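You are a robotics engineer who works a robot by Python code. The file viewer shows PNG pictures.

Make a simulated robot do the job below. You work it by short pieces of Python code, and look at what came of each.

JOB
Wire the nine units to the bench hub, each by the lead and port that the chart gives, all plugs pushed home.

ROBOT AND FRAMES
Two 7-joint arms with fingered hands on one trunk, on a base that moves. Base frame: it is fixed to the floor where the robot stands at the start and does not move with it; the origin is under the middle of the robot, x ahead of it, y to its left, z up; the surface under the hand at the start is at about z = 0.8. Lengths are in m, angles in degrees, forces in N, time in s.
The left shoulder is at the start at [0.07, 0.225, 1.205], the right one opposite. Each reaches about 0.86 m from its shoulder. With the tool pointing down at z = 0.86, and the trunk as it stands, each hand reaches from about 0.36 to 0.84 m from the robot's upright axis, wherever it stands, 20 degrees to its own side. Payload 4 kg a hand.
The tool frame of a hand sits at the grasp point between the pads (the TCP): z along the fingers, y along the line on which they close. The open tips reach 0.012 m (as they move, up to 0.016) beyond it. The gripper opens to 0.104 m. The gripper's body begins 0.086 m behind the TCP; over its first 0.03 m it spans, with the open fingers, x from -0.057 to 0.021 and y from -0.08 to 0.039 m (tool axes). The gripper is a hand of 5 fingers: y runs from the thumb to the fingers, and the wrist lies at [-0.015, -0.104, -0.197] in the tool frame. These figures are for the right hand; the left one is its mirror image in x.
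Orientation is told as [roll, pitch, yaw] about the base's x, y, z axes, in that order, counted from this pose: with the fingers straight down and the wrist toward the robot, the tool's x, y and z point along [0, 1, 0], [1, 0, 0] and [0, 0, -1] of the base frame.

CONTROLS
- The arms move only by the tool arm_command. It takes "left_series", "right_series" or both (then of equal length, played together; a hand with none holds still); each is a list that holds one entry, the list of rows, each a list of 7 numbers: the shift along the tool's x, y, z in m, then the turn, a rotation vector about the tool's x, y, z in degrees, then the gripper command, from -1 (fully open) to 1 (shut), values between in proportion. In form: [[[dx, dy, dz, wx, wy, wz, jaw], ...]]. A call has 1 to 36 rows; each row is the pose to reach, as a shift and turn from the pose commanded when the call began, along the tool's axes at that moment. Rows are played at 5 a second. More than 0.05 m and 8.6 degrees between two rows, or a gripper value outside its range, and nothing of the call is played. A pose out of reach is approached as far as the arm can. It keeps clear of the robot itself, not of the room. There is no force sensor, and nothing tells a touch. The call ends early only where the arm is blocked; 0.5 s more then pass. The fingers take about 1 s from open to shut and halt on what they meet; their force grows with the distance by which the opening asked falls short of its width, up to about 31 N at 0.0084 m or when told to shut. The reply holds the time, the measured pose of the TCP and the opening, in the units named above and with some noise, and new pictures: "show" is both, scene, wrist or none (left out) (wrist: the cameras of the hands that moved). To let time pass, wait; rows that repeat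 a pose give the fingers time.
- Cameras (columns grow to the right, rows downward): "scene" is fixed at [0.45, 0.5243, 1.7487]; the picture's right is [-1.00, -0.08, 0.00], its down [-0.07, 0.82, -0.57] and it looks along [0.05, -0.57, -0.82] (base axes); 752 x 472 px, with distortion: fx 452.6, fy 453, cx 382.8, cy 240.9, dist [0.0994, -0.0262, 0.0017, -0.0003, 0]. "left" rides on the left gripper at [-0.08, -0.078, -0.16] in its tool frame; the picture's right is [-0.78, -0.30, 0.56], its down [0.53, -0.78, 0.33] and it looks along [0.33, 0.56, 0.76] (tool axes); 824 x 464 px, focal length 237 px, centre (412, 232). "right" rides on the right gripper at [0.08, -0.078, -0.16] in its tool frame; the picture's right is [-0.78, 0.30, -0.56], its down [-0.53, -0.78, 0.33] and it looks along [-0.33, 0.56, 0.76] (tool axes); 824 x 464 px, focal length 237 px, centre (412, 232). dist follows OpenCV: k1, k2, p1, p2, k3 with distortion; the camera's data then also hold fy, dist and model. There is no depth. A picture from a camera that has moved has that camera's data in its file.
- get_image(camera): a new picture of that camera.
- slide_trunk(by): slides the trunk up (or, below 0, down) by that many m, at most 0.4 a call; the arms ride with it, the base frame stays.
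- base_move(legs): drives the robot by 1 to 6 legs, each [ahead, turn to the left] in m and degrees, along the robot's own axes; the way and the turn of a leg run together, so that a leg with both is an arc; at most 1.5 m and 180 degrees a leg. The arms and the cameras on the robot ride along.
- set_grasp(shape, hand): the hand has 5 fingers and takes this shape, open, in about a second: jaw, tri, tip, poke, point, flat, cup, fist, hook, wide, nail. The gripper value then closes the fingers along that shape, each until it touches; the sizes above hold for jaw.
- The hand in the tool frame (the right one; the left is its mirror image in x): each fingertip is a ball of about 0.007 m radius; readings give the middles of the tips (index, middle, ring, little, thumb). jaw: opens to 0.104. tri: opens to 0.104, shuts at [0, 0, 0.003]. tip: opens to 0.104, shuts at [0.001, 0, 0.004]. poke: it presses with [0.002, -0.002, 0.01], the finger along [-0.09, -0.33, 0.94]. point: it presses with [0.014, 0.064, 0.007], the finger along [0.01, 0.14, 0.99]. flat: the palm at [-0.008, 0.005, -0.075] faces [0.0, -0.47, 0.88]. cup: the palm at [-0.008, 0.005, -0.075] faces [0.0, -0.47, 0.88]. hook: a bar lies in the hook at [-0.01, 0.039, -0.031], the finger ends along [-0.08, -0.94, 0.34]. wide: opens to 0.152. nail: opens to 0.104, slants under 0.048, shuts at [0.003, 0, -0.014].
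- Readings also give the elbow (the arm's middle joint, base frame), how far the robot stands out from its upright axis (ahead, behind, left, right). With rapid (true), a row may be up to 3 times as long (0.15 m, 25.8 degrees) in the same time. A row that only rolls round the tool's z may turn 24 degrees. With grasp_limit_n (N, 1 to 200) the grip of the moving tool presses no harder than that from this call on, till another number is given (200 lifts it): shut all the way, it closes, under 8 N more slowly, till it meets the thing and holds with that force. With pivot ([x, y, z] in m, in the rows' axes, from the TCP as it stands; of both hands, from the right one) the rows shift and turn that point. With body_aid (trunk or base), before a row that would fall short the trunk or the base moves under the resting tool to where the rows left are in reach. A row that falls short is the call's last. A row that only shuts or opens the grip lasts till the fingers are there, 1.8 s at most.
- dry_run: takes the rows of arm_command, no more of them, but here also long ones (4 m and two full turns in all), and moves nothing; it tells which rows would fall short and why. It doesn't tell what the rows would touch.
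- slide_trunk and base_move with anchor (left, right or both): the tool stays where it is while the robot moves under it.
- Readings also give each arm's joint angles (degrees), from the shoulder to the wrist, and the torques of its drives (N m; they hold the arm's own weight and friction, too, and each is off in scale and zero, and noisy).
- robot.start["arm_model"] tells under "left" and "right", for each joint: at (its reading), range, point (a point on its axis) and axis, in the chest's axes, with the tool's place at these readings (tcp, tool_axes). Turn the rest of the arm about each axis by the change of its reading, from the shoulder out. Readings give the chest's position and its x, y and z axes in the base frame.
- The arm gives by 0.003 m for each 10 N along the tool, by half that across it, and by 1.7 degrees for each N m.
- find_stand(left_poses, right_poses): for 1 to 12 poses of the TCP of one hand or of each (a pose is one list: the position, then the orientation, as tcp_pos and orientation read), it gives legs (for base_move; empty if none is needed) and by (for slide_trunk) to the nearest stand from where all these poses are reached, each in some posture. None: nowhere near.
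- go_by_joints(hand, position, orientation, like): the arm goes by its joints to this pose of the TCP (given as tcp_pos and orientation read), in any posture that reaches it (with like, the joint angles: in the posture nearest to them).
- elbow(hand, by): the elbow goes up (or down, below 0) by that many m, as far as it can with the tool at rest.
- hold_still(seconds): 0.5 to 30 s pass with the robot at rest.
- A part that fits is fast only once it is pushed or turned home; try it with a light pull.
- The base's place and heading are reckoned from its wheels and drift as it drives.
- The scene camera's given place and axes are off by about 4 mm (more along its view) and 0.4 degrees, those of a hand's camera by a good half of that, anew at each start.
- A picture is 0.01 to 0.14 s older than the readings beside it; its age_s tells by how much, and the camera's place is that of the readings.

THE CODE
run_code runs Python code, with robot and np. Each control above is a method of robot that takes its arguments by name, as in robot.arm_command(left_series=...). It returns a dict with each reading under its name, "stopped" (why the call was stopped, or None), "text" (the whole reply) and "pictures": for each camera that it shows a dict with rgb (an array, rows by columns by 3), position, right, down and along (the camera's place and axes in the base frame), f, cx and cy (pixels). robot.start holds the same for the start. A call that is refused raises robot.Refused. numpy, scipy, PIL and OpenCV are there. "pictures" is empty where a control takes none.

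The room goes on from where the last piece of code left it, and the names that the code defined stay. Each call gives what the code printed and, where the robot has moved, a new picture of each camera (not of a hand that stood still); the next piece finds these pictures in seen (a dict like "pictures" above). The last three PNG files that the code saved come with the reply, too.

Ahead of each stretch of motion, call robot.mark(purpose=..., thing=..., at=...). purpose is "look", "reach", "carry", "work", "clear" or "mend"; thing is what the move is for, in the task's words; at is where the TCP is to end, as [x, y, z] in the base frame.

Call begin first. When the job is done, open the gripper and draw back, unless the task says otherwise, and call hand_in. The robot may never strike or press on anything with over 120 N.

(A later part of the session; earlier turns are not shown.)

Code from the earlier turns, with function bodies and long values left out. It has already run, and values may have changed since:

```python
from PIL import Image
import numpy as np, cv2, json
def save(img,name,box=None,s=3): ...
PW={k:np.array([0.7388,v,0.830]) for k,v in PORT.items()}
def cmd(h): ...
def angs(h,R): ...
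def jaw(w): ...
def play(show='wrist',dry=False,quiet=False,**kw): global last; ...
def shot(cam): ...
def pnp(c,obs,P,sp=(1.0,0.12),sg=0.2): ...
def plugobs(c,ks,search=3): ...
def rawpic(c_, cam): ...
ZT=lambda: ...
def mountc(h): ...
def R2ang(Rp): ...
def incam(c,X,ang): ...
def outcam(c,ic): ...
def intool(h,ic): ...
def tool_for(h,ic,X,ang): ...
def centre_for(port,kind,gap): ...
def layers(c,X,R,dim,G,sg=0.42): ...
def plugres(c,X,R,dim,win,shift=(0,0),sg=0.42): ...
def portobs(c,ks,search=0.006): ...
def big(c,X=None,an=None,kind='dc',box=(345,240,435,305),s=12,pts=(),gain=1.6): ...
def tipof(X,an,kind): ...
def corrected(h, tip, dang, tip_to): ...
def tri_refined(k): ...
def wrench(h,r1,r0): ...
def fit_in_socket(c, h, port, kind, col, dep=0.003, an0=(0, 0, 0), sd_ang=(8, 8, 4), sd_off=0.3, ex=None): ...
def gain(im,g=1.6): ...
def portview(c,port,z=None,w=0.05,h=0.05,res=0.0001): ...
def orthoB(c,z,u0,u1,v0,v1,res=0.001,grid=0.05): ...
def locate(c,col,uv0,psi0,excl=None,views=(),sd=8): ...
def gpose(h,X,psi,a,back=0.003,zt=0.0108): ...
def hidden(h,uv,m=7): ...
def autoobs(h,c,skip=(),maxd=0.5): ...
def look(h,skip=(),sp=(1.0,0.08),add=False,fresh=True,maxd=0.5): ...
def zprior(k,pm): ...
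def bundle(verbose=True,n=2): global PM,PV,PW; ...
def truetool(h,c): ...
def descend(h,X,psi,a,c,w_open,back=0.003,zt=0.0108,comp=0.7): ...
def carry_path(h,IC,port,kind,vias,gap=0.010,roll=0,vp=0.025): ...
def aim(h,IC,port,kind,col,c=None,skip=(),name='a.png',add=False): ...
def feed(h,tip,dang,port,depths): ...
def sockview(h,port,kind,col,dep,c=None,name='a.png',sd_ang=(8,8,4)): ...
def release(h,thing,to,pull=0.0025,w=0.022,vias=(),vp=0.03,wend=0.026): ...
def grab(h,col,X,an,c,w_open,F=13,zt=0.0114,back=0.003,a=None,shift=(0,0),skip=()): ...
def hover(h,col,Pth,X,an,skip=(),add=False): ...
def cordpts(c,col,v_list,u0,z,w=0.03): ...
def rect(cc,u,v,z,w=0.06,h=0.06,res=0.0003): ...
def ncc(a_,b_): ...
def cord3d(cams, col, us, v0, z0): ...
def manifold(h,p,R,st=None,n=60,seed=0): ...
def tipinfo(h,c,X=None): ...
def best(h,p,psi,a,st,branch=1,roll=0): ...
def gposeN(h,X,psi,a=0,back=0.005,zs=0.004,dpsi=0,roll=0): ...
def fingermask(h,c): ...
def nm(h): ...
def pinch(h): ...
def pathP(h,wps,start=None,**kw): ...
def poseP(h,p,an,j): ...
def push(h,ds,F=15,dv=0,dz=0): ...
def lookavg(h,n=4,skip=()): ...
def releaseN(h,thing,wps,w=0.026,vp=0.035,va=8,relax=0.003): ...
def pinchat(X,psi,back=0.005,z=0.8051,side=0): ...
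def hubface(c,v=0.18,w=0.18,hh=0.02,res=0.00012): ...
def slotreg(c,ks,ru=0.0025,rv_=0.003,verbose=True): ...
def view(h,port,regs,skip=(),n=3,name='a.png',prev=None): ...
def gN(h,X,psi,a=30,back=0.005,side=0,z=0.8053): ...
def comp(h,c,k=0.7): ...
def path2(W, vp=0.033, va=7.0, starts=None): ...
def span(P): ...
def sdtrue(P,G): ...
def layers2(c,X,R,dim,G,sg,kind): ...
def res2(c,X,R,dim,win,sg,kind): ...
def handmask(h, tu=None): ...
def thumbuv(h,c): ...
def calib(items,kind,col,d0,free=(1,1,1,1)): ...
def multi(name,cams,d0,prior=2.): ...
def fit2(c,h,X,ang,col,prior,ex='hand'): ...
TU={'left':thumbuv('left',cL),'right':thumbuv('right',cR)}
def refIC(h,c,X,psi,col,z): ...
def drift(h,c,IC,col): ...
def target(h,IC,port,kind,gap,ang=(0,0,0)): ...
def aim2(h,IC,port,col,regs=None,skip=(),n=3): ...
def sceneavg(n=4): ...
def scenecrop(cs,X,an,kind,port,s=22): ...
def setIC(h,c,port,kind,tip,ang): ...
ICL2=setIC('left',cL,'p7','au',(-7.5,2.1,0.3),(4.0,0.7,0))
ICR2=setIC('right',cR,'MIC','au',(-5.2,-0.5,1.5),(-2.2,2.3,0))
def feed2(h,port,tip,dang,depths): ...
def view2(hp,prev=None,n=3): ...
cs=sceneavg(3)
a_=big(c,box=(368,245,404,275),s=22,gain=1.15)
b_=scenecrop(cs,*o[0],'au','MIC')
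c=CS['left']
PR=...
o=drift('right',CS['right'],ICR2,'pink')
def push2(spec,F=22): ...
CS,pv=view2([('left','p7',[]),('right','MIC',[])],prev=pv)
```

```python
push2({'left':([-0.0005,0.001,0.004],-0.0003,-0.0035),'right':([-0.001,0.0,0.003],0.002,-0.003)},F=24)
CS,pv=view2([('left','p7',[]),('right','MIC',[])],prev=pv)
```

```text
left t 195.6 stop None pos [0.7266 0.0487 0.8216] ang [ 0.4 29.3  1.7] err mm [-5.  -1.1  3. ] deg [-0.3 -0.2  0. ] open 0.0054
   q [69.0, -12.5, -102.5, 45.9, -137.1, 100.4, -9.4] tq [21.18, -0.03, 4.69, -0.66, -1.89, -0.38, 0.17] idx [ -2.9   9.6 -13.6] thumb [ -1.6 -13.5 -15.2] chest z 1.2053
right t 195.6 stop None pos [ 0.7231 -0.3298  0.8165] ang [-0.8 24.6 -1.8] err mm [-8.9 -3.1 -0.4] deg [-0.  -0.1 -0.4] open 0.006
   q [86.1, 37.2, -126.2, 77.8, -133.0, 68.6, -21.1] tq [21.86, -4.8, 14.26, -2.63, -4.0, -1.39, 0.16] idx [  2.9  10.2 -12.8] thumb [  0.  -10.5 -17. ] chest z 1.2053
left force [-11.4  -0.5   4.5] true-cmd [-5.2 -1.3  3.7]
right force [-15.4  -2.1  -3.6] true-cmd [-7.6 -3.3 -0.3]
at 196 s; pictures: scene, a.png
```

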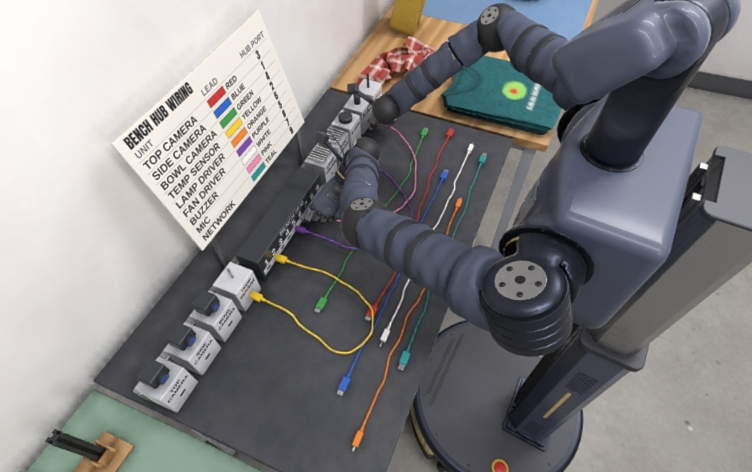

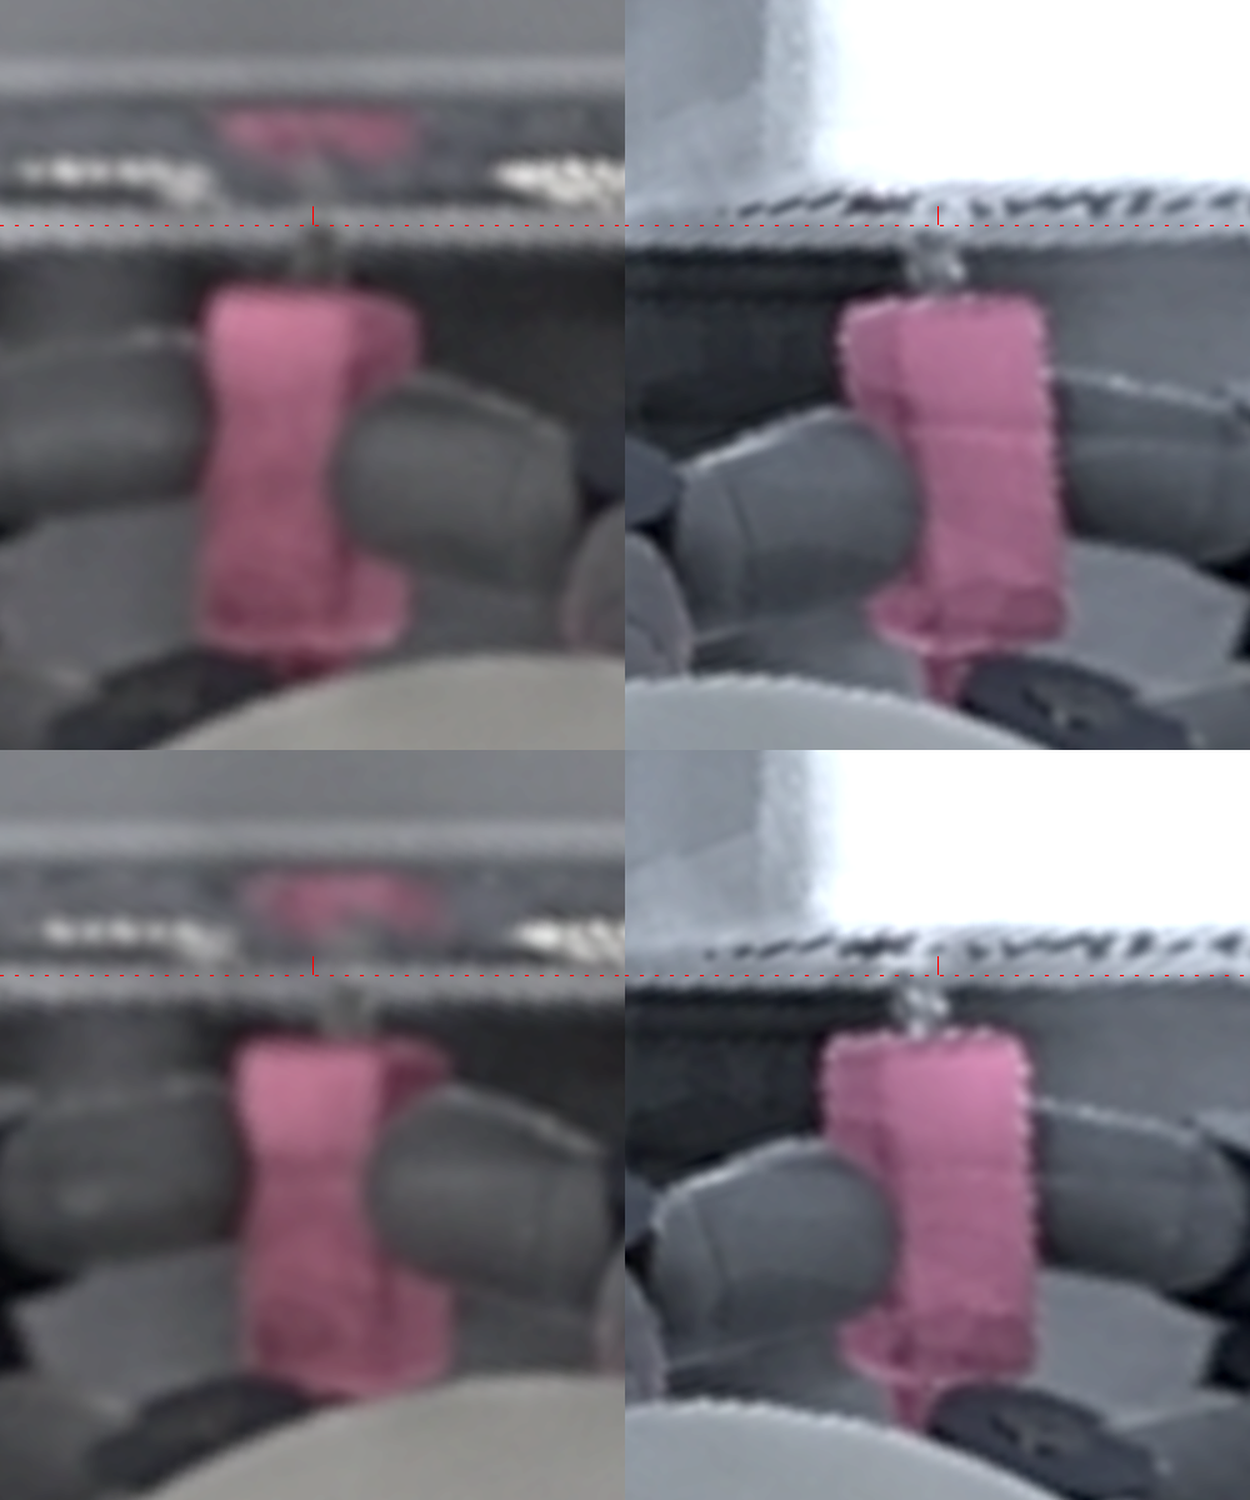

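```python
h='left'; aLs=tuple(angs(h,cmd(h)[1])); P0=pinch(h); Pb=np.array([0.6975,PW['p7'][1]+0.0012,0.8322])
PL=[poseP(h,P0+[-0.006,0,0.001],aLs,jaw(0.017)),poseP(h,(P0+Pb)/2+[-0.002,0,0],aLs,jaw(0.017)),poseP(h,Pb,aLs,jaw(0.017)),poseP(h,Pb,aLs,jaw(0.0065)),poseP(h,Pb+[0.003,0,0],aLs,jaw(0.0065))]
p0,R0=cmd('right')
PR=[(p0+np.array(d_)*1e-3,R0,1) for d_ in([0.5,1.5,-1],[1.5,1.5,-2.5],[2.5,0,-2],[3.5,0.5,-0.5],[4,1,-1.2])]
print(P0,Pb); play(left=PL,right=PR,grasp_limit_n=26)
CS,pv=view2([('left','p7',['p3','p4','p6','p8','p9']),('right','MIC',[])],prev=pv); tipinfo('left',CS['left'])
```

```text
[0.72674941 0.04924573 0.83229854] [0.6975     0.04900971 0.8322    ]
left t 197.7 stop None pos [0.7039 0.0505 0.8195] ang [ 0.4 29.3  1.8] err mm [-1.5  0.9  1. ] deg [-0.2 -0.2  0. ] open 0.0076
   q [68.7, -10.2, -102.7, 53.5, -136.7, 103.9, -5.0] tq [18.38, -1.24, 5.29, 1.12, -1.14, 0.39, -0.02] idx [ -3.8  10.5 -12.9] thumb [ -0.8 -11.8 -14.9] chest z 1.2053
right t 197.7 stop None pos [ 0.7263 -0.3286  0.8153] ang [-1.  24.6 -1.8] err mm [-9.7 -2.8 -0.4] deg [-0.  -0.1 -0.6] open 0.007
   q [85.8, 36.7, -126.0, 76.9, -132.8, 68.4, -21.2] tq [22.15, -6.65, 15.38, -2.65, -4.73, -2.05, 0.17] idx [  4.6  10.  -12.7] thumb [ -1.2 -10.7 -17.3] chest z 1.2053
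left force [-4.4 -0.6  3.2] true-cmd [-1.6  0.8  0.9]
right force [-19.5  -3.1  -2.7] true-cmd [-9.5 -3.7 -0.2]
tips [0.7007 0.0604 0.8328] [0.6973 0.0381 0.8324] dist 22.6
at 198 s; pictures: scene, left, a.png
```

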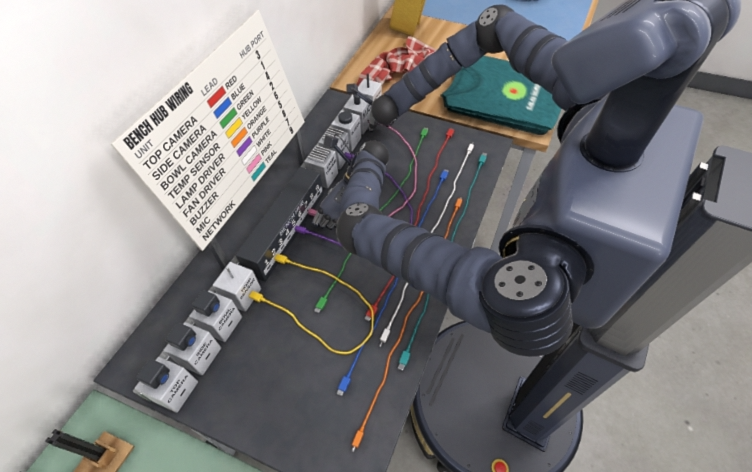

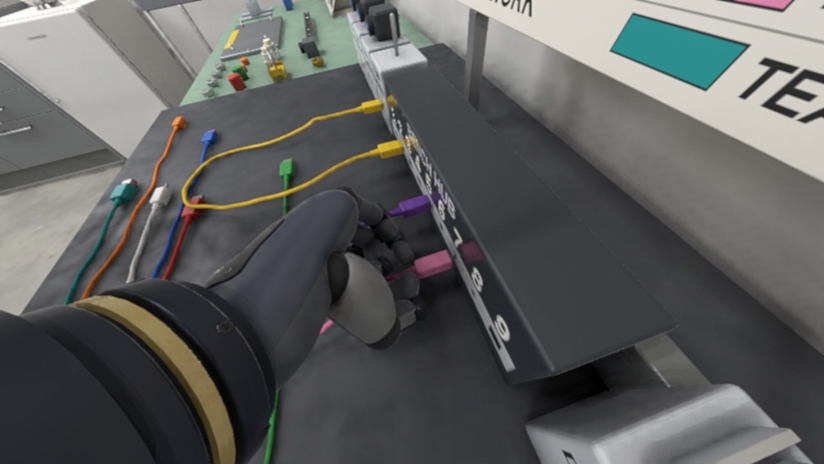

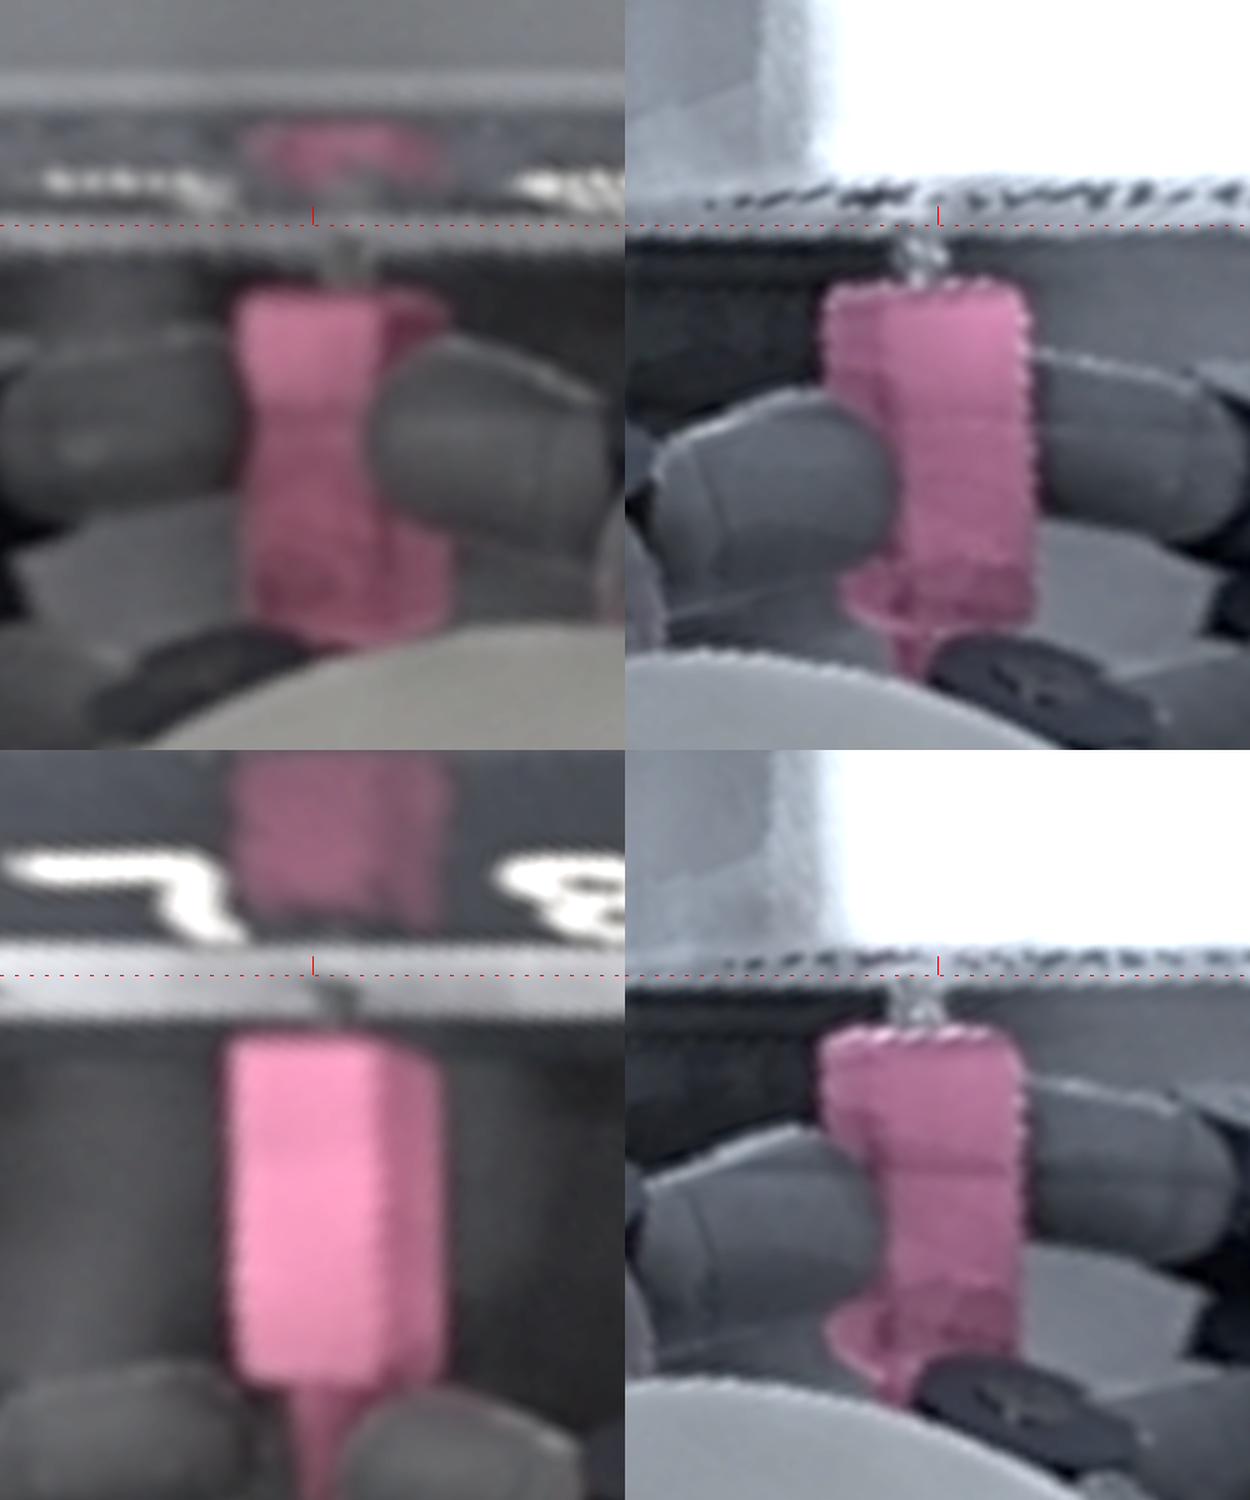

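```python
pL0,RL0=cmd('left'); p0,R0=cmd('right')
PL=[(pL0+np.array(d_)*1e-3,RL0,jaw(0.004)) for d_ in([4,-0.3,-0.3],[9,-0.5,-0.8],[14,-0.5,-1.3])]
PR=[(p0+np.array(d_)*1e-3,R0,1) for d_ in([-4,-1,0],[-8,-2,0],[-9,-2.5,0])]
play(left=PL,right=PR,grasp_limit_n=22)
CS,pv=view2([('left','p7',['p3','p4','p6','p8','p9']),('right','MIC',[])],prev=pv); tipinfo('left',CS['left'])
```

```text
left t 198.9 stop None pos [0.7101 0.046  0.8166] ang [ 0.4 28.9  1.8] err mm [-9.3 -3.  -0.6] deg [-0.2  0.2  0.1] open 0.0081
   q [68.5, -11.9, -103.0, 49.6, -136.5, 102.2, -6.8] tq [24.67, 5.34, 5.4, -2.69, -3.83, -1.62, 0.41] idx [ -3.9  11.4 -13.8] thumb [  2.9  -9.1 -19.6] chest z 1.2053
right t 198.9 stop None pos [ 0.7238 -0.329   0.816 ] ang [-0.4 24.8 -1.7] err mm [-3.2 -0.7  0.3] deg [ 0.1 -0.3  0. ] open 0.006
   q [86.1, 37.4, -126.1, 78.0, -133.4, 68.2, -21.1] tq [18.24, -0.33, 9.47, -0.68, -1.81, 0.1, 0.01] idx [  2.8   9.8 -12.5] thumb [ -0.3 -11.2 -15.7] chest z 1.2053
left force [-24.1  -0.    7.8] true-cmd [-8.6 -1.2 -0.5]
right force [-2.9 -0.6 -2.9] true-cmd [-2.5 -1.6  1. ]
tips [0.7075 0.0587 0.831 ] [0.6989 0.0381 0.8321] dist 22.4
at 199 s; pictures: scene, left, a.png
```

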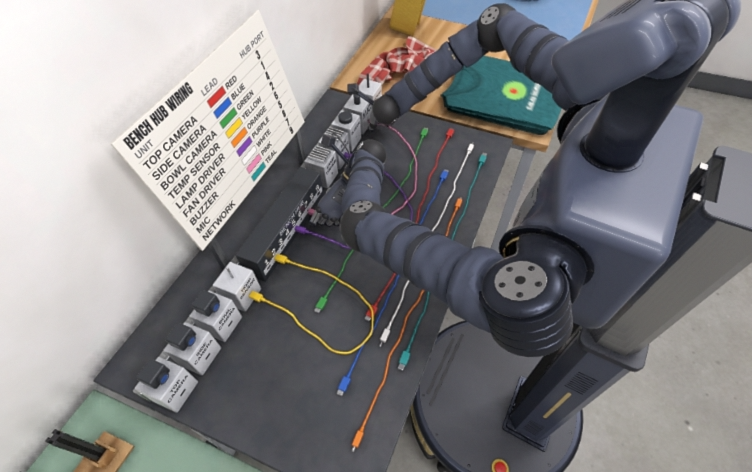

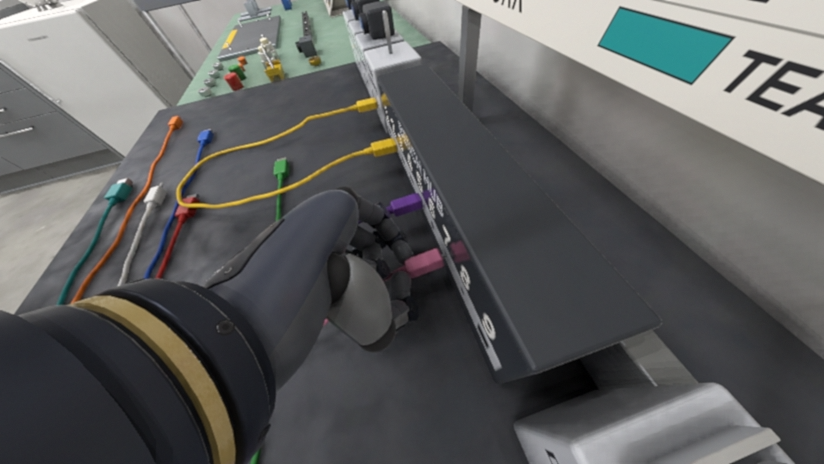

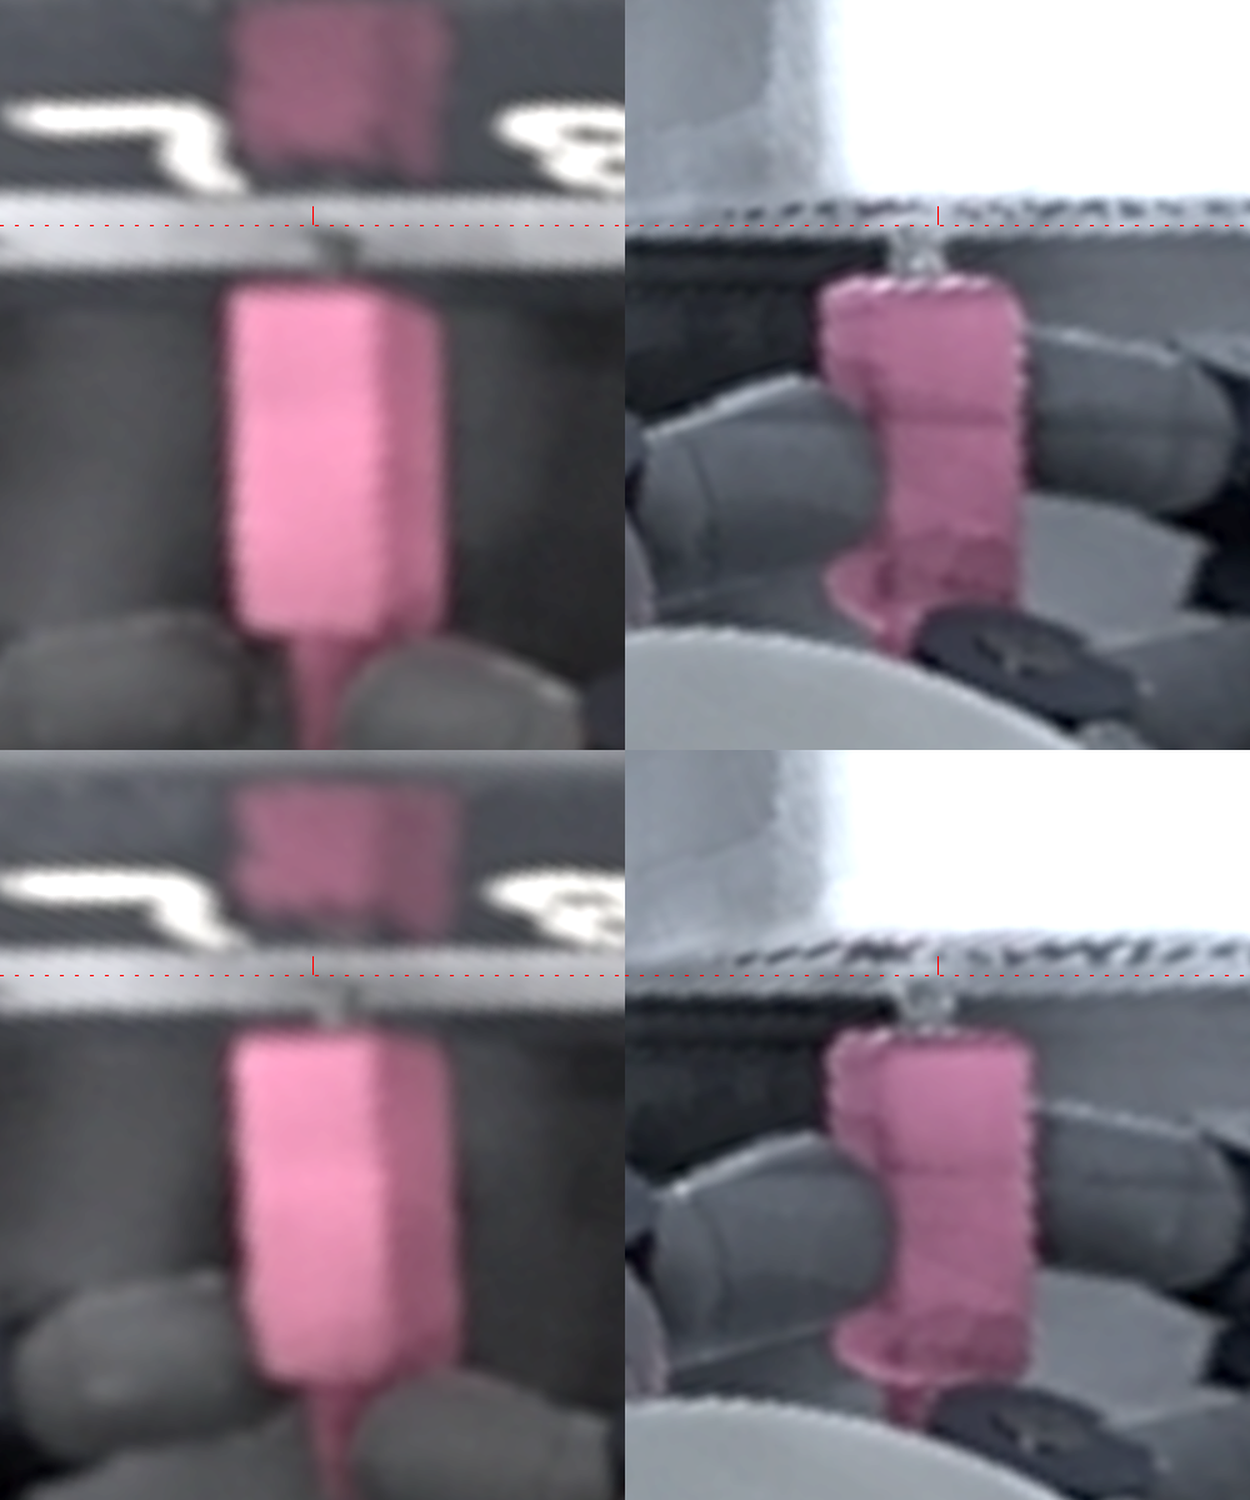

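```python
h='left'; aS=(6,29.5,1.8); P0=pinch(h); Pb=np.array([0.6965,PW['p7'][1]+0.0012,0.8322])
PL=[poseP(h,P0+[-0.008,0.0005,0.001],(2.5,29.3,1.8),jaw(0.004)),poseP(h,Pb,aS,jaw(0.012)),poseP(h,Pb-[0.001,0,0],aS,1),poseP(h,Pb+[0.005,0,0],aS,1)]
play(left=PL,grasp_limit_n=31)
CS,pv1=view2([('left','p7',['p3','p4','p6','p8','p9'])]); tipinfo('left',CS['left'])
```

```text
left t 200.4 stop None pos [0.706  0.0502 0.8182] ang [ 6.  29.5  1.7] err mm [-0.4  0.2 -0.3] deg [-0.1 -0.   0. ] open 0.0015
   q [67.9, -13.4, -101.8, 46.7, -135.5, 104.9, -3.4] tq [19.09, -2.23, 5.49, 1.75, -1.16, 0.63, 0.04] idx [ -5.6   6.8 -13.8] thumb [ -2.2  -7.7 -16.2] chest z 1.206
left force [-2.6 -0.1  0.2] true-cmd [-0.1  1.1 -1.1]
tips [0.7038 0.0571 0.8324] [0.7012 0.0423 0.8323] dist 15.1
at 200 s; pictures: scene, left, a.png
```

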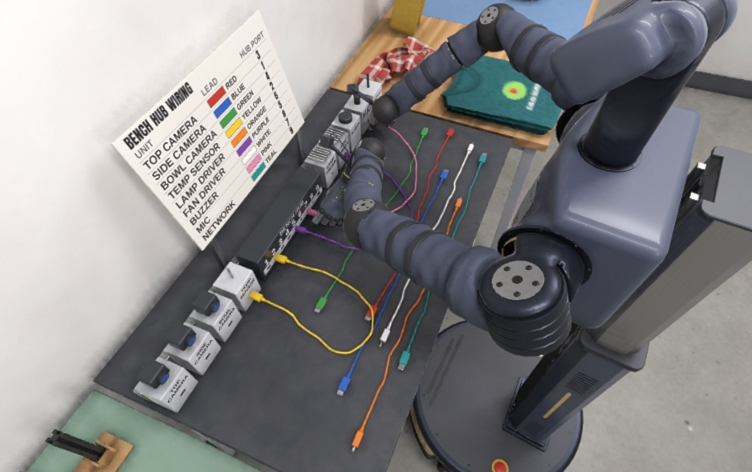

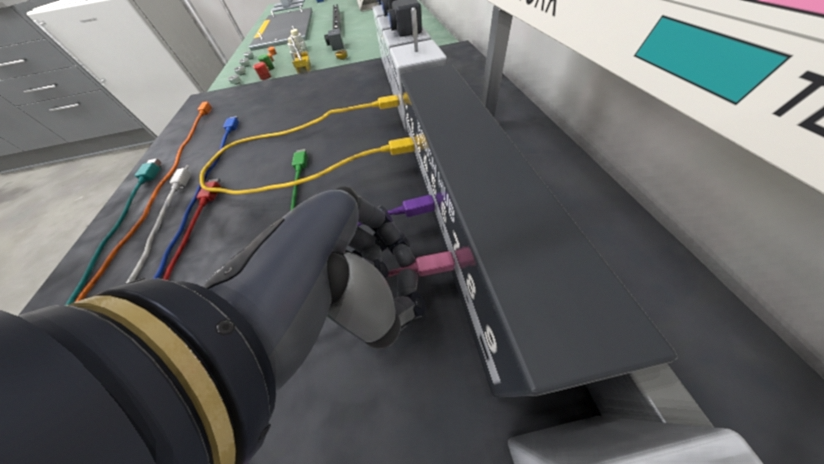

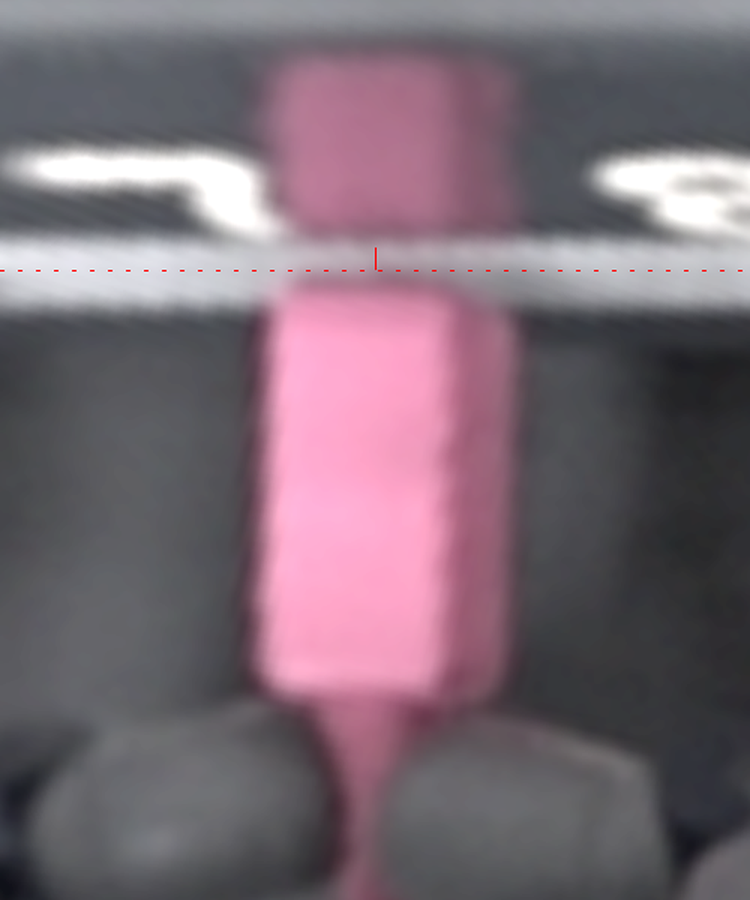

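```python
import inspect
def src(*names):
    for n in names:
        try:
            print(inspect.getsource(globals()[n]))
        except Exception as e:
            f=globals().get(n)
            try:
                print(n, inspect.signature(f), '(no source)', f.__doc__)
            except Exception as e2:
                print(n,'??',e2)
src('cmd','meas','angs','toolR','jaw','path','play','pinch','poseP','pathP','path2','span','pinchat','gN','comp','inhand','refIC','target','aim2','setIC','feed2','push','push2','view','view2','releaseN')
```

```text
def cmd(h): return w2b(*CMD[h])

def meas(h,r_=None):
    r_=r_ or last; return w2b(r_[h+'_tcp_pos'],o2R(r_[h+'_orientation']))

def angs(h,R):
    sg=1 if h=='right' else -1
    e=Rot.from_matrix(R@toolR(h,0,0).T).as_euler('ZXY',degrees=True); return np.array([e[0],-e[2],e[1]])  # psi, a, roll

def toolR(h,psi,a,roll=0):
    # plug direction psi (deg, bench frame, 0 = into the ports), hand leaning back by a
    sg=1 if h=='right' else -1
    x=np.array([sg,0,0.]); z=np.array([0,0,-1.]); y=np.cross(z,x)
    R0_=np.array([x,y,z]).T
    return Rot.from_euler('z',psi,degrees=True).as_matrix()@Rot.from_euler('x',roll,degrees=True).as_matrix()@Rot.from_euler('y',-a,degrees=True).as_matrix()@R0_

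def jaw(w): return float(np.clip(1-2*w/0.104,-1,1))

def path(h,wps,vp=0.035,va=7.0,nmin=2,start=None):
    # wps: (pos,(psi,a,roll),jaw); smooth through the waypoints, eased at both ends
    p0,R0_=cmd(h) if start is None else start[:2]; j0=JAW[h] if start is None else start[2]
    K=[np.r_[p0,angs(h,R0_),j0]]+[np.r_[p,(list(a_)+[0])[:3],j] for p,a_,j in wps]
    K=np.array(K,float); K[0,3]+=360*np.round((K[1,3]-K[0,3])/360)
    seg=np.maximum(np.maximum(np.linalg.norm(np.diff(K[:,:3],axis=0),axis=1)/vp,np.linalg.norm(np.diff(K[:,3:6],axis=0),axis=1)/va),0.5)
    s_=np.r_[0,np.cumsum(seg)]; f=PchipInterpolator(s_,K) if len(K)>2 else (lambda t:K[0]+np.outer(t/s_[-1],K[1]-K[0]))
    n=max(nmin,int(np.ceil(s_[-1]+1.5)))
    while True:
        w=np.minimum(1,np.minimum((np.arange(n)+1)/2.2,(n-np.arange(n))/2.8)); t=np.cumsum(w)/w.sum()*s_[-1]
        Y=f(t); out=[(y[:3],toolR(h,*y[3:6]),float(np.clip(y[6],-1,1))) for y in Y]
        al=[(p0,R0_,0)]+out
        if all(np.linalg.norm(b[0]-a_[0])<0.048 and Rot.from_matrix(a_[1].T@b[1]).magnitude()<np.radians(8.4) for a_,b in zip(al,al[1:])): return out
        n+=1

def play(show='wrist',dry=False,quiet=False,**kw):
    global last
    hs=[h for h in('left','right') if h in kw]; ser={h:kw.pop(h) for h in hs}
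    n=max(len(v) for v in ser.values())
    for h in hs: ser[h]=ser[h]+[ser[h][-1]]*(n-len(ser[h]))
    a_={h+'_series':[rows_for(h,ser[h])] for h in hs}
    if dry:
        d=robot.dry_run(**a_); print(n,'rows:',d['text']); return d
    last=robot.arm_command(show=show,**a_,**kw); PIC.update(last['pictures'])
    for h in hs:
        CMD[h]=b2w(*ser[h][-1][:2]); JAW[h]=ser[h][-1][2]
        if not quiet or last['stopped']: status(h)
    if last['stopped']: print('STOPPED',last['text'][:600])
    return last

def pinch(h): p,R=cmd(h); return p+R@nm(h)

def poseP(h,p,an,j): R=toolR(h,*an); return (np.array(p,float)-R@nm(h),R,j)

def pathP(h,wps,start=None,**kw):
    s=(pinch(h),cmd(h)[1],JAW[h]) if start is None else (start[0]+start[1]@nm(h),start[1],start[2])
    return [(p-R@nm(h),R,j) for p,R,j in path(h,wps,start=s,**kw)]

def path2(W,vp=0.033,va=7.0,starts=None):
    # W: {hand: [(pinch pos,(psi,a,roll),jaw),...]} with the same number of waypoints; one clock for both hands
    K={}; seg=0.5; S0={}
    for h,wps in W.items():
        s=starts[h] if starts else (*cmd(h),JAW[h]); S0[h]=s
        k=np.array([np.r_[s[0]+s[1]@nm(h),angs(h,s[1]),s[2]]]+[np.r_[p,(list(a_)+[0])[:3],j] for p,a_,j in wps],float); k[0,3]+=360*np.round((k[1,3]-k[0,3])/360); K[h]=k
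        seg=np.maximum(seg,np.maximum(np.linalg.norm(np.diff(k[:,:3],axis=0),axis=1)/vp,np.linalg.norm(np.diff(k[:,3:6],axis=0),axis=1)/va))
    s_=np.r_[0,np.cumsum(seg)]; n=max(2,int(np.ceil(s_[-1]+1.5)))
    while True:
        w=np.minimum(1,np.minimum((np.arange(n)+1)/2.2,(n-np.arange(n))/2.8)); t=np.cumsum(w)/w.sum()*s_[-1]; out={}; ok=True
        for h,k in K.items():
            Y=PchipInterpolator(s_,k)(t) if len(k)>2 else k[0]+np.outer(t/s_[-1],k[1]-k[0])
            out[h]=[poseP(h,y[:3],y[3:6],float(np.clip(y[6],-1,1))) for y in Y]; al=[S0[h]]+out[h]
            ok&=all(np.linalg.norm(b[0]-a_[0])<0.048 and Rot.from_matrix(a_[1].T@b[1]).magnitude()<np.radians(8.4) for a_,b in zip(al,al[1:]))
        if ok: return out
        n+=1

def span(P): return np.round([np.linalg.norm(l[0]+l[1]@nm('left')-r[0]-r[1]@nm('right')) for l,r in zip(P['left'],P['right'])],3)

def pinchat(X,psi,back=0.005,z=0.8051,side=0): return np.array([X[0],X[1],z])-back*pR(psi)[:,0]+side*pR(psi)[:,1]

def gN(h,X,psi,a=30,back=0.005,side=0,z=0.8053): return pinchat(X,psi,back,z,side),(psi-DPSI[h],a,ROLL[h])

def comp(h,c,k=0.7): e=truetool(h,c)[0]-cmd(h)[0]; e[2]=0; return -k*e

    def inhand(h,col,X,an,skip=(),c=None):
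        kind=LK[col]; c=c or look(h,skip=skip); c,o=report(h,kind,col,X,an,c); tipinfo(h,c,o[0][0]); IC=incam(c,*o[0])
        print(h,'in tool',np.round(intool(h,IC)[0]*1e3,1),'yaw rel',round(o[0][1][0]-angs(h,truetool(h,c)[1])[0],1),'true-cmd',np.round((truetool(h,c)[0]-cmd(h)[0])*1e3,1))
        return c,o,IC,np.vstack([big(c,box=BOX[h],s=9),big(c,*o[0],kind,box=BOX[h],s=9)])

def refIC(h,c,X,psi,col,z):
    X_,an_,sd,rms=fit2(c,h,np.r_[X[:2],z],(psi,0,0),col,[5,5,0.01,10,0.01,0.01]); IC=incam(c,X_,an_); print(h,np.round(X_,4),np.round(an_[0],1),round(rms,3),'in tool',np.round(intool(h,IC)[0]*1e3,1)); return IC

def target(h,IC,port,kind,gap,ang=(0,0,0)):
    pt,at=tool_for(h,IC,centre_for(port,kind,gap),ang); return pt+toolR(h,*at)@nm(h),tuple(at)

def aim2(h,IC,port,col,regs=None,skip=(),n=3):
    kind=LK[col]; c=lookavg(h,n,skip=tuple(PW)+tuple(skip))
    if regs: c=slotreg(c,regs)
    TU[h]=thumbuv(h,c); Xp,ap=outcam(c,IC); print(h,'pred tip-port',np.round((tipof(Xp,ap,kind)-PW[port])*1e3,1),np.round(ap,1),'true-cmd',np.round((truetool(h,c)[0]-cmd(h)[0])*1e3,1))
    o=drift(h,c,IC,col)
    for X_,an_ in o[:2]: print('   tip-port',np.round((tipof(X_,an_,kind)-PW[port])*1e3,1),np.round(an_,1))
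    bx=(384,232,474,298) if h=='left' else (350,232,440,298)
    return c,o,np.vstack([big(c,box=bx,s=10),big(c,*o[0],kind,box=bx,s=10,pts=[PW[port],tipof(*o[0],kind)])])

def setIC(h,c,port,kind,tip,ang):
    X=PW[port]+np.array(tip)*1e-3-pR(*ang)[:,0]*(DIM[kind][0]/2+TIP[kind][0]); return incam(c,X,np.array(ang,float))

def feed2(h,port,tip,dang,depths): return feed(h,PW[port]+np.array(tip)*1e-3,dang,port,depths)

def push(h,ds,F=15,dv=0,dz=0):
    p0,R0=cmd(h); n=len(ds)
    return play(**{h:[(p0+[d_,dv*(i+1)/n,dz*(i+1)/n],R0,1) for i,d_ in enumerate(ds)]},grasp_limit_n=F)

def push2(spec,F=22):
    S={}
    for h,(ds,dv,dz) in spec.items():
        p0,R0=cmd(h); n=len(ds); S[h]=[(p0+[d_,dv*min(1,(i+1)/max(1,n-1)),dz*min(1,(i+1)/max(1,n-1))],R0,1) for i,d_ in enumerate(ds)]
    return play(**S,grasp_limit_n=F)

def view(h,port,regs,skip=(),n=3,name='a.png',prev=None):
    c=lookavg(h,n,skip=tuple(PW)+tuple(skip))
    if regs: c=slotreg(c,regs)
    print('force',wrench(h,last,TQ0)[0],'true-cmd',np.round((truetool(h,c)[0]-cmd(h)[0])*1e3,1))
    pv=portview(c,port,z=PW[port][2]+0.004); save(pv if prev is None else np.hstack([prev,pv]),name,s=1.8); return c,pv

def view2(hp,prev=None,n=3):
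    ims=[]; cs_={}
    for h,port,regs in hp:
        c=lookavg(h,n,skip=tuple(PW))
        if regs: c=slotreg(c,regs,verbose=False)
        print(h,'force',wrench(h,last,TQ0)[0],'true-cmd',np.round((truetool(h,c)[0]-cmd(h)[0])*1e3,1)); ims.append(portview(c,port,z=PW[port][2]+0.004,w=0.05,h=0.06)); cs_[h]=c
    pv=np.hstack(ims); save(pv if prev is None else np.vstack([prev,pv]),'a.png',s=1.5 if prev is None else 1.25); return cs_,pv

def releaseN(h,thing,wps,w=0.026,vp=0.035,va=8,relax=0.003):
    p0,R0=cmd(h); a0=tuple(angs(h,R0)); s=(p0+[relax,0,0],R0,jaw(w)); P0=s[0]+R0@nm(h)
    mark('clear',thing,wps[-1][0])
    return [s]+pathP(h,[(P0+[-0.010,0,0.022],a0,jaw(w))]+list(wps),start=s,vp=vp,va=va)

at 200 s; pictures: none, as the robot has not moved
```

```python
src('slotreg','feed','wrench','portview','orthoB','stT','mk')
CS,pv=view2([('left','p7',['p6','p8','p9']),('right','MIC',['BUZZ','NET'])])
cs=sceneavg() if 'sceneavg' in globals() else shot('scene')
save(cs['rgb'],'s.png',s=2)
```

```text
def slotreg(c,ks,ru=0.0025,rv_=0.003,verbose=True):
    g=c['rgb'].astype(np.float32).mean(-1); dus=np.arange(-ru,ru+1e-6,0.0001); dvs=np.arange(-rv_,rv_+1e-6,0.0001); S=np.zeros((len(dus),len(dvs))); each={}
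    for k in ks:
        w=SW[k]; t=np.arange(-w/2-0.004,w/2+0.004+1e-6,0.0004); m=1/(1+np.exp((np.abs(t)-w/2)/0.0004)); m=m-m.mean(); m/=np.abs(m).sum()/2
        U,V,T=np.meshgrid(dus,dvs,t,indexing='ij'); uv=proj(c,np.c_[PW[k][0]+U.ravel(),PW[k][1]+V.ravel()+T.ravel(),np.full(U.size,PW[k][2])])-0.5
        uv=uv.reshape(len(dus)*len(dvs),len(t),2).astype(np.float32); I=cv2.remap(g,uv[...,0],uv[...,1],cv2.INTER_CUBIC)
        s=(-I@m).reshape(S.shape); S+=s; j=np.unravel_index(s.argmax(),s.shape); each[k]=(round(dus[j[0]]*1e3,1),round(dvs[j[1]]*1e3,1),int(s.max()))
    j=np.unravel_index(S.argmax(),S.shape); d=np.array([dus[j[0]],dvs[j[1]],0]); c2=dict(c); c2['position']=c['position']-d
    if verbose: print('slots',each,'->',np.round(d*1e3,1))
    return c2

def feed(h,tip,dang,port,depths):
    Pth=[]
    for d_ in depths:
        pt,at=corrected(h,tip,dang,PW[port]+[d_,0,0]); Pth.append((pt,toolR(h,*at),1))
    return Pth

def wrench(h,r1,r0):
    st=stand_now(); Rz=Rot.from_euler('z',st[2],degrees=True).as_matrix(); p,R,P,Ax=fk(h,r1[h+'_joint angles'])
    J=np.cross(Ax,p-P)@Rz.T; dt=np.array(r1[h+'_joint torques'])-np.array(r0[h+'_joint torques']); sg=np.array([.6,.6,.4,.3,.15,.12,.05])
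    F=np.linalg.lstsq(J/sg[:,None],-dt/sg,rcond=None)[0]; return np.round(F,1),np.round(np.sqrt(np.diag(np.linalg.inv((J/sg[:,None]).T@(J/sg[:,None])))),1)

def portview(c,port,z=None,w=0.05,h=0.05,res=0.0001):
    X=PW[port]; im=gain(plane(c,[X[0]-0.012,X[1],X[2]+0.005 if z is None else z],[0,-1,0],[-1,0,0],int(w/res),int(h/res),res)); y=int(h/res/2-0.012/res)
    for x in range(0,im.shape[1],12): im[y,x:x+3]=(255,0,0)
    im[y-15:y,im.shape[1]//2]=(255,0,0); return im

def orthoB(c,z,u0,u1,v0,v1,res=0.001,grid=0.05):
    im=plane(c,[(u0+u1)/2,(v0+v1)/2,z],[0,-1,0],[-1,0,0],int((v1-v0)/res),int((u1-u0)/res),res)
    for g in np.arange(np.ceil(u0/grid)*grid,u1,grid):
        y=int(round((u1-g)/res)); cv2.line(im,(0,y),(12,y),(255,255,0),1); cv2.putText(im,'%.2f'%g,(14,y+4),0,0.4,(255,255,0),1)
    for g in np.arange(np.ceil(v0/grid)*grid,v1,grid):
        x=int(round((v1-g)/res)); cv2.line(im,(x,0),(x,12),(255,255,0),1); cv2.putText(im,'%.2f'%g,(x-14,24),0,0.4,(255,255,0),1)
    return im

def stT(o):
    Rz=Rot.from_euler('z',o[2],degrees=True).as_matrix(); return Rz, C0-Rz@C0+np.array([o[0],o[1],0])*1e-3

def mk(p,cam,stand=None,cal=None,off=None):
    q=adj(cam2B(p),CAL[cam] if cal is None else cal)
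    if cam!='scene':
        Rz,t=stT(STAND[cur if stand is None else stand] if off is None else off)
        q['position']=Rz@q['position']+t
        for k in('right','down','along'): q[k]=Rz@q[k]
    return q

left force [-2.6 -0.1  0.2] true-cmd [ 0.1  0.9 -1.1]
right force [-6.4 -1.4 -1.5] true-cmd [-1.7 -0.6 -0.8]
at 200 s; pictures: a.png, s.png
```

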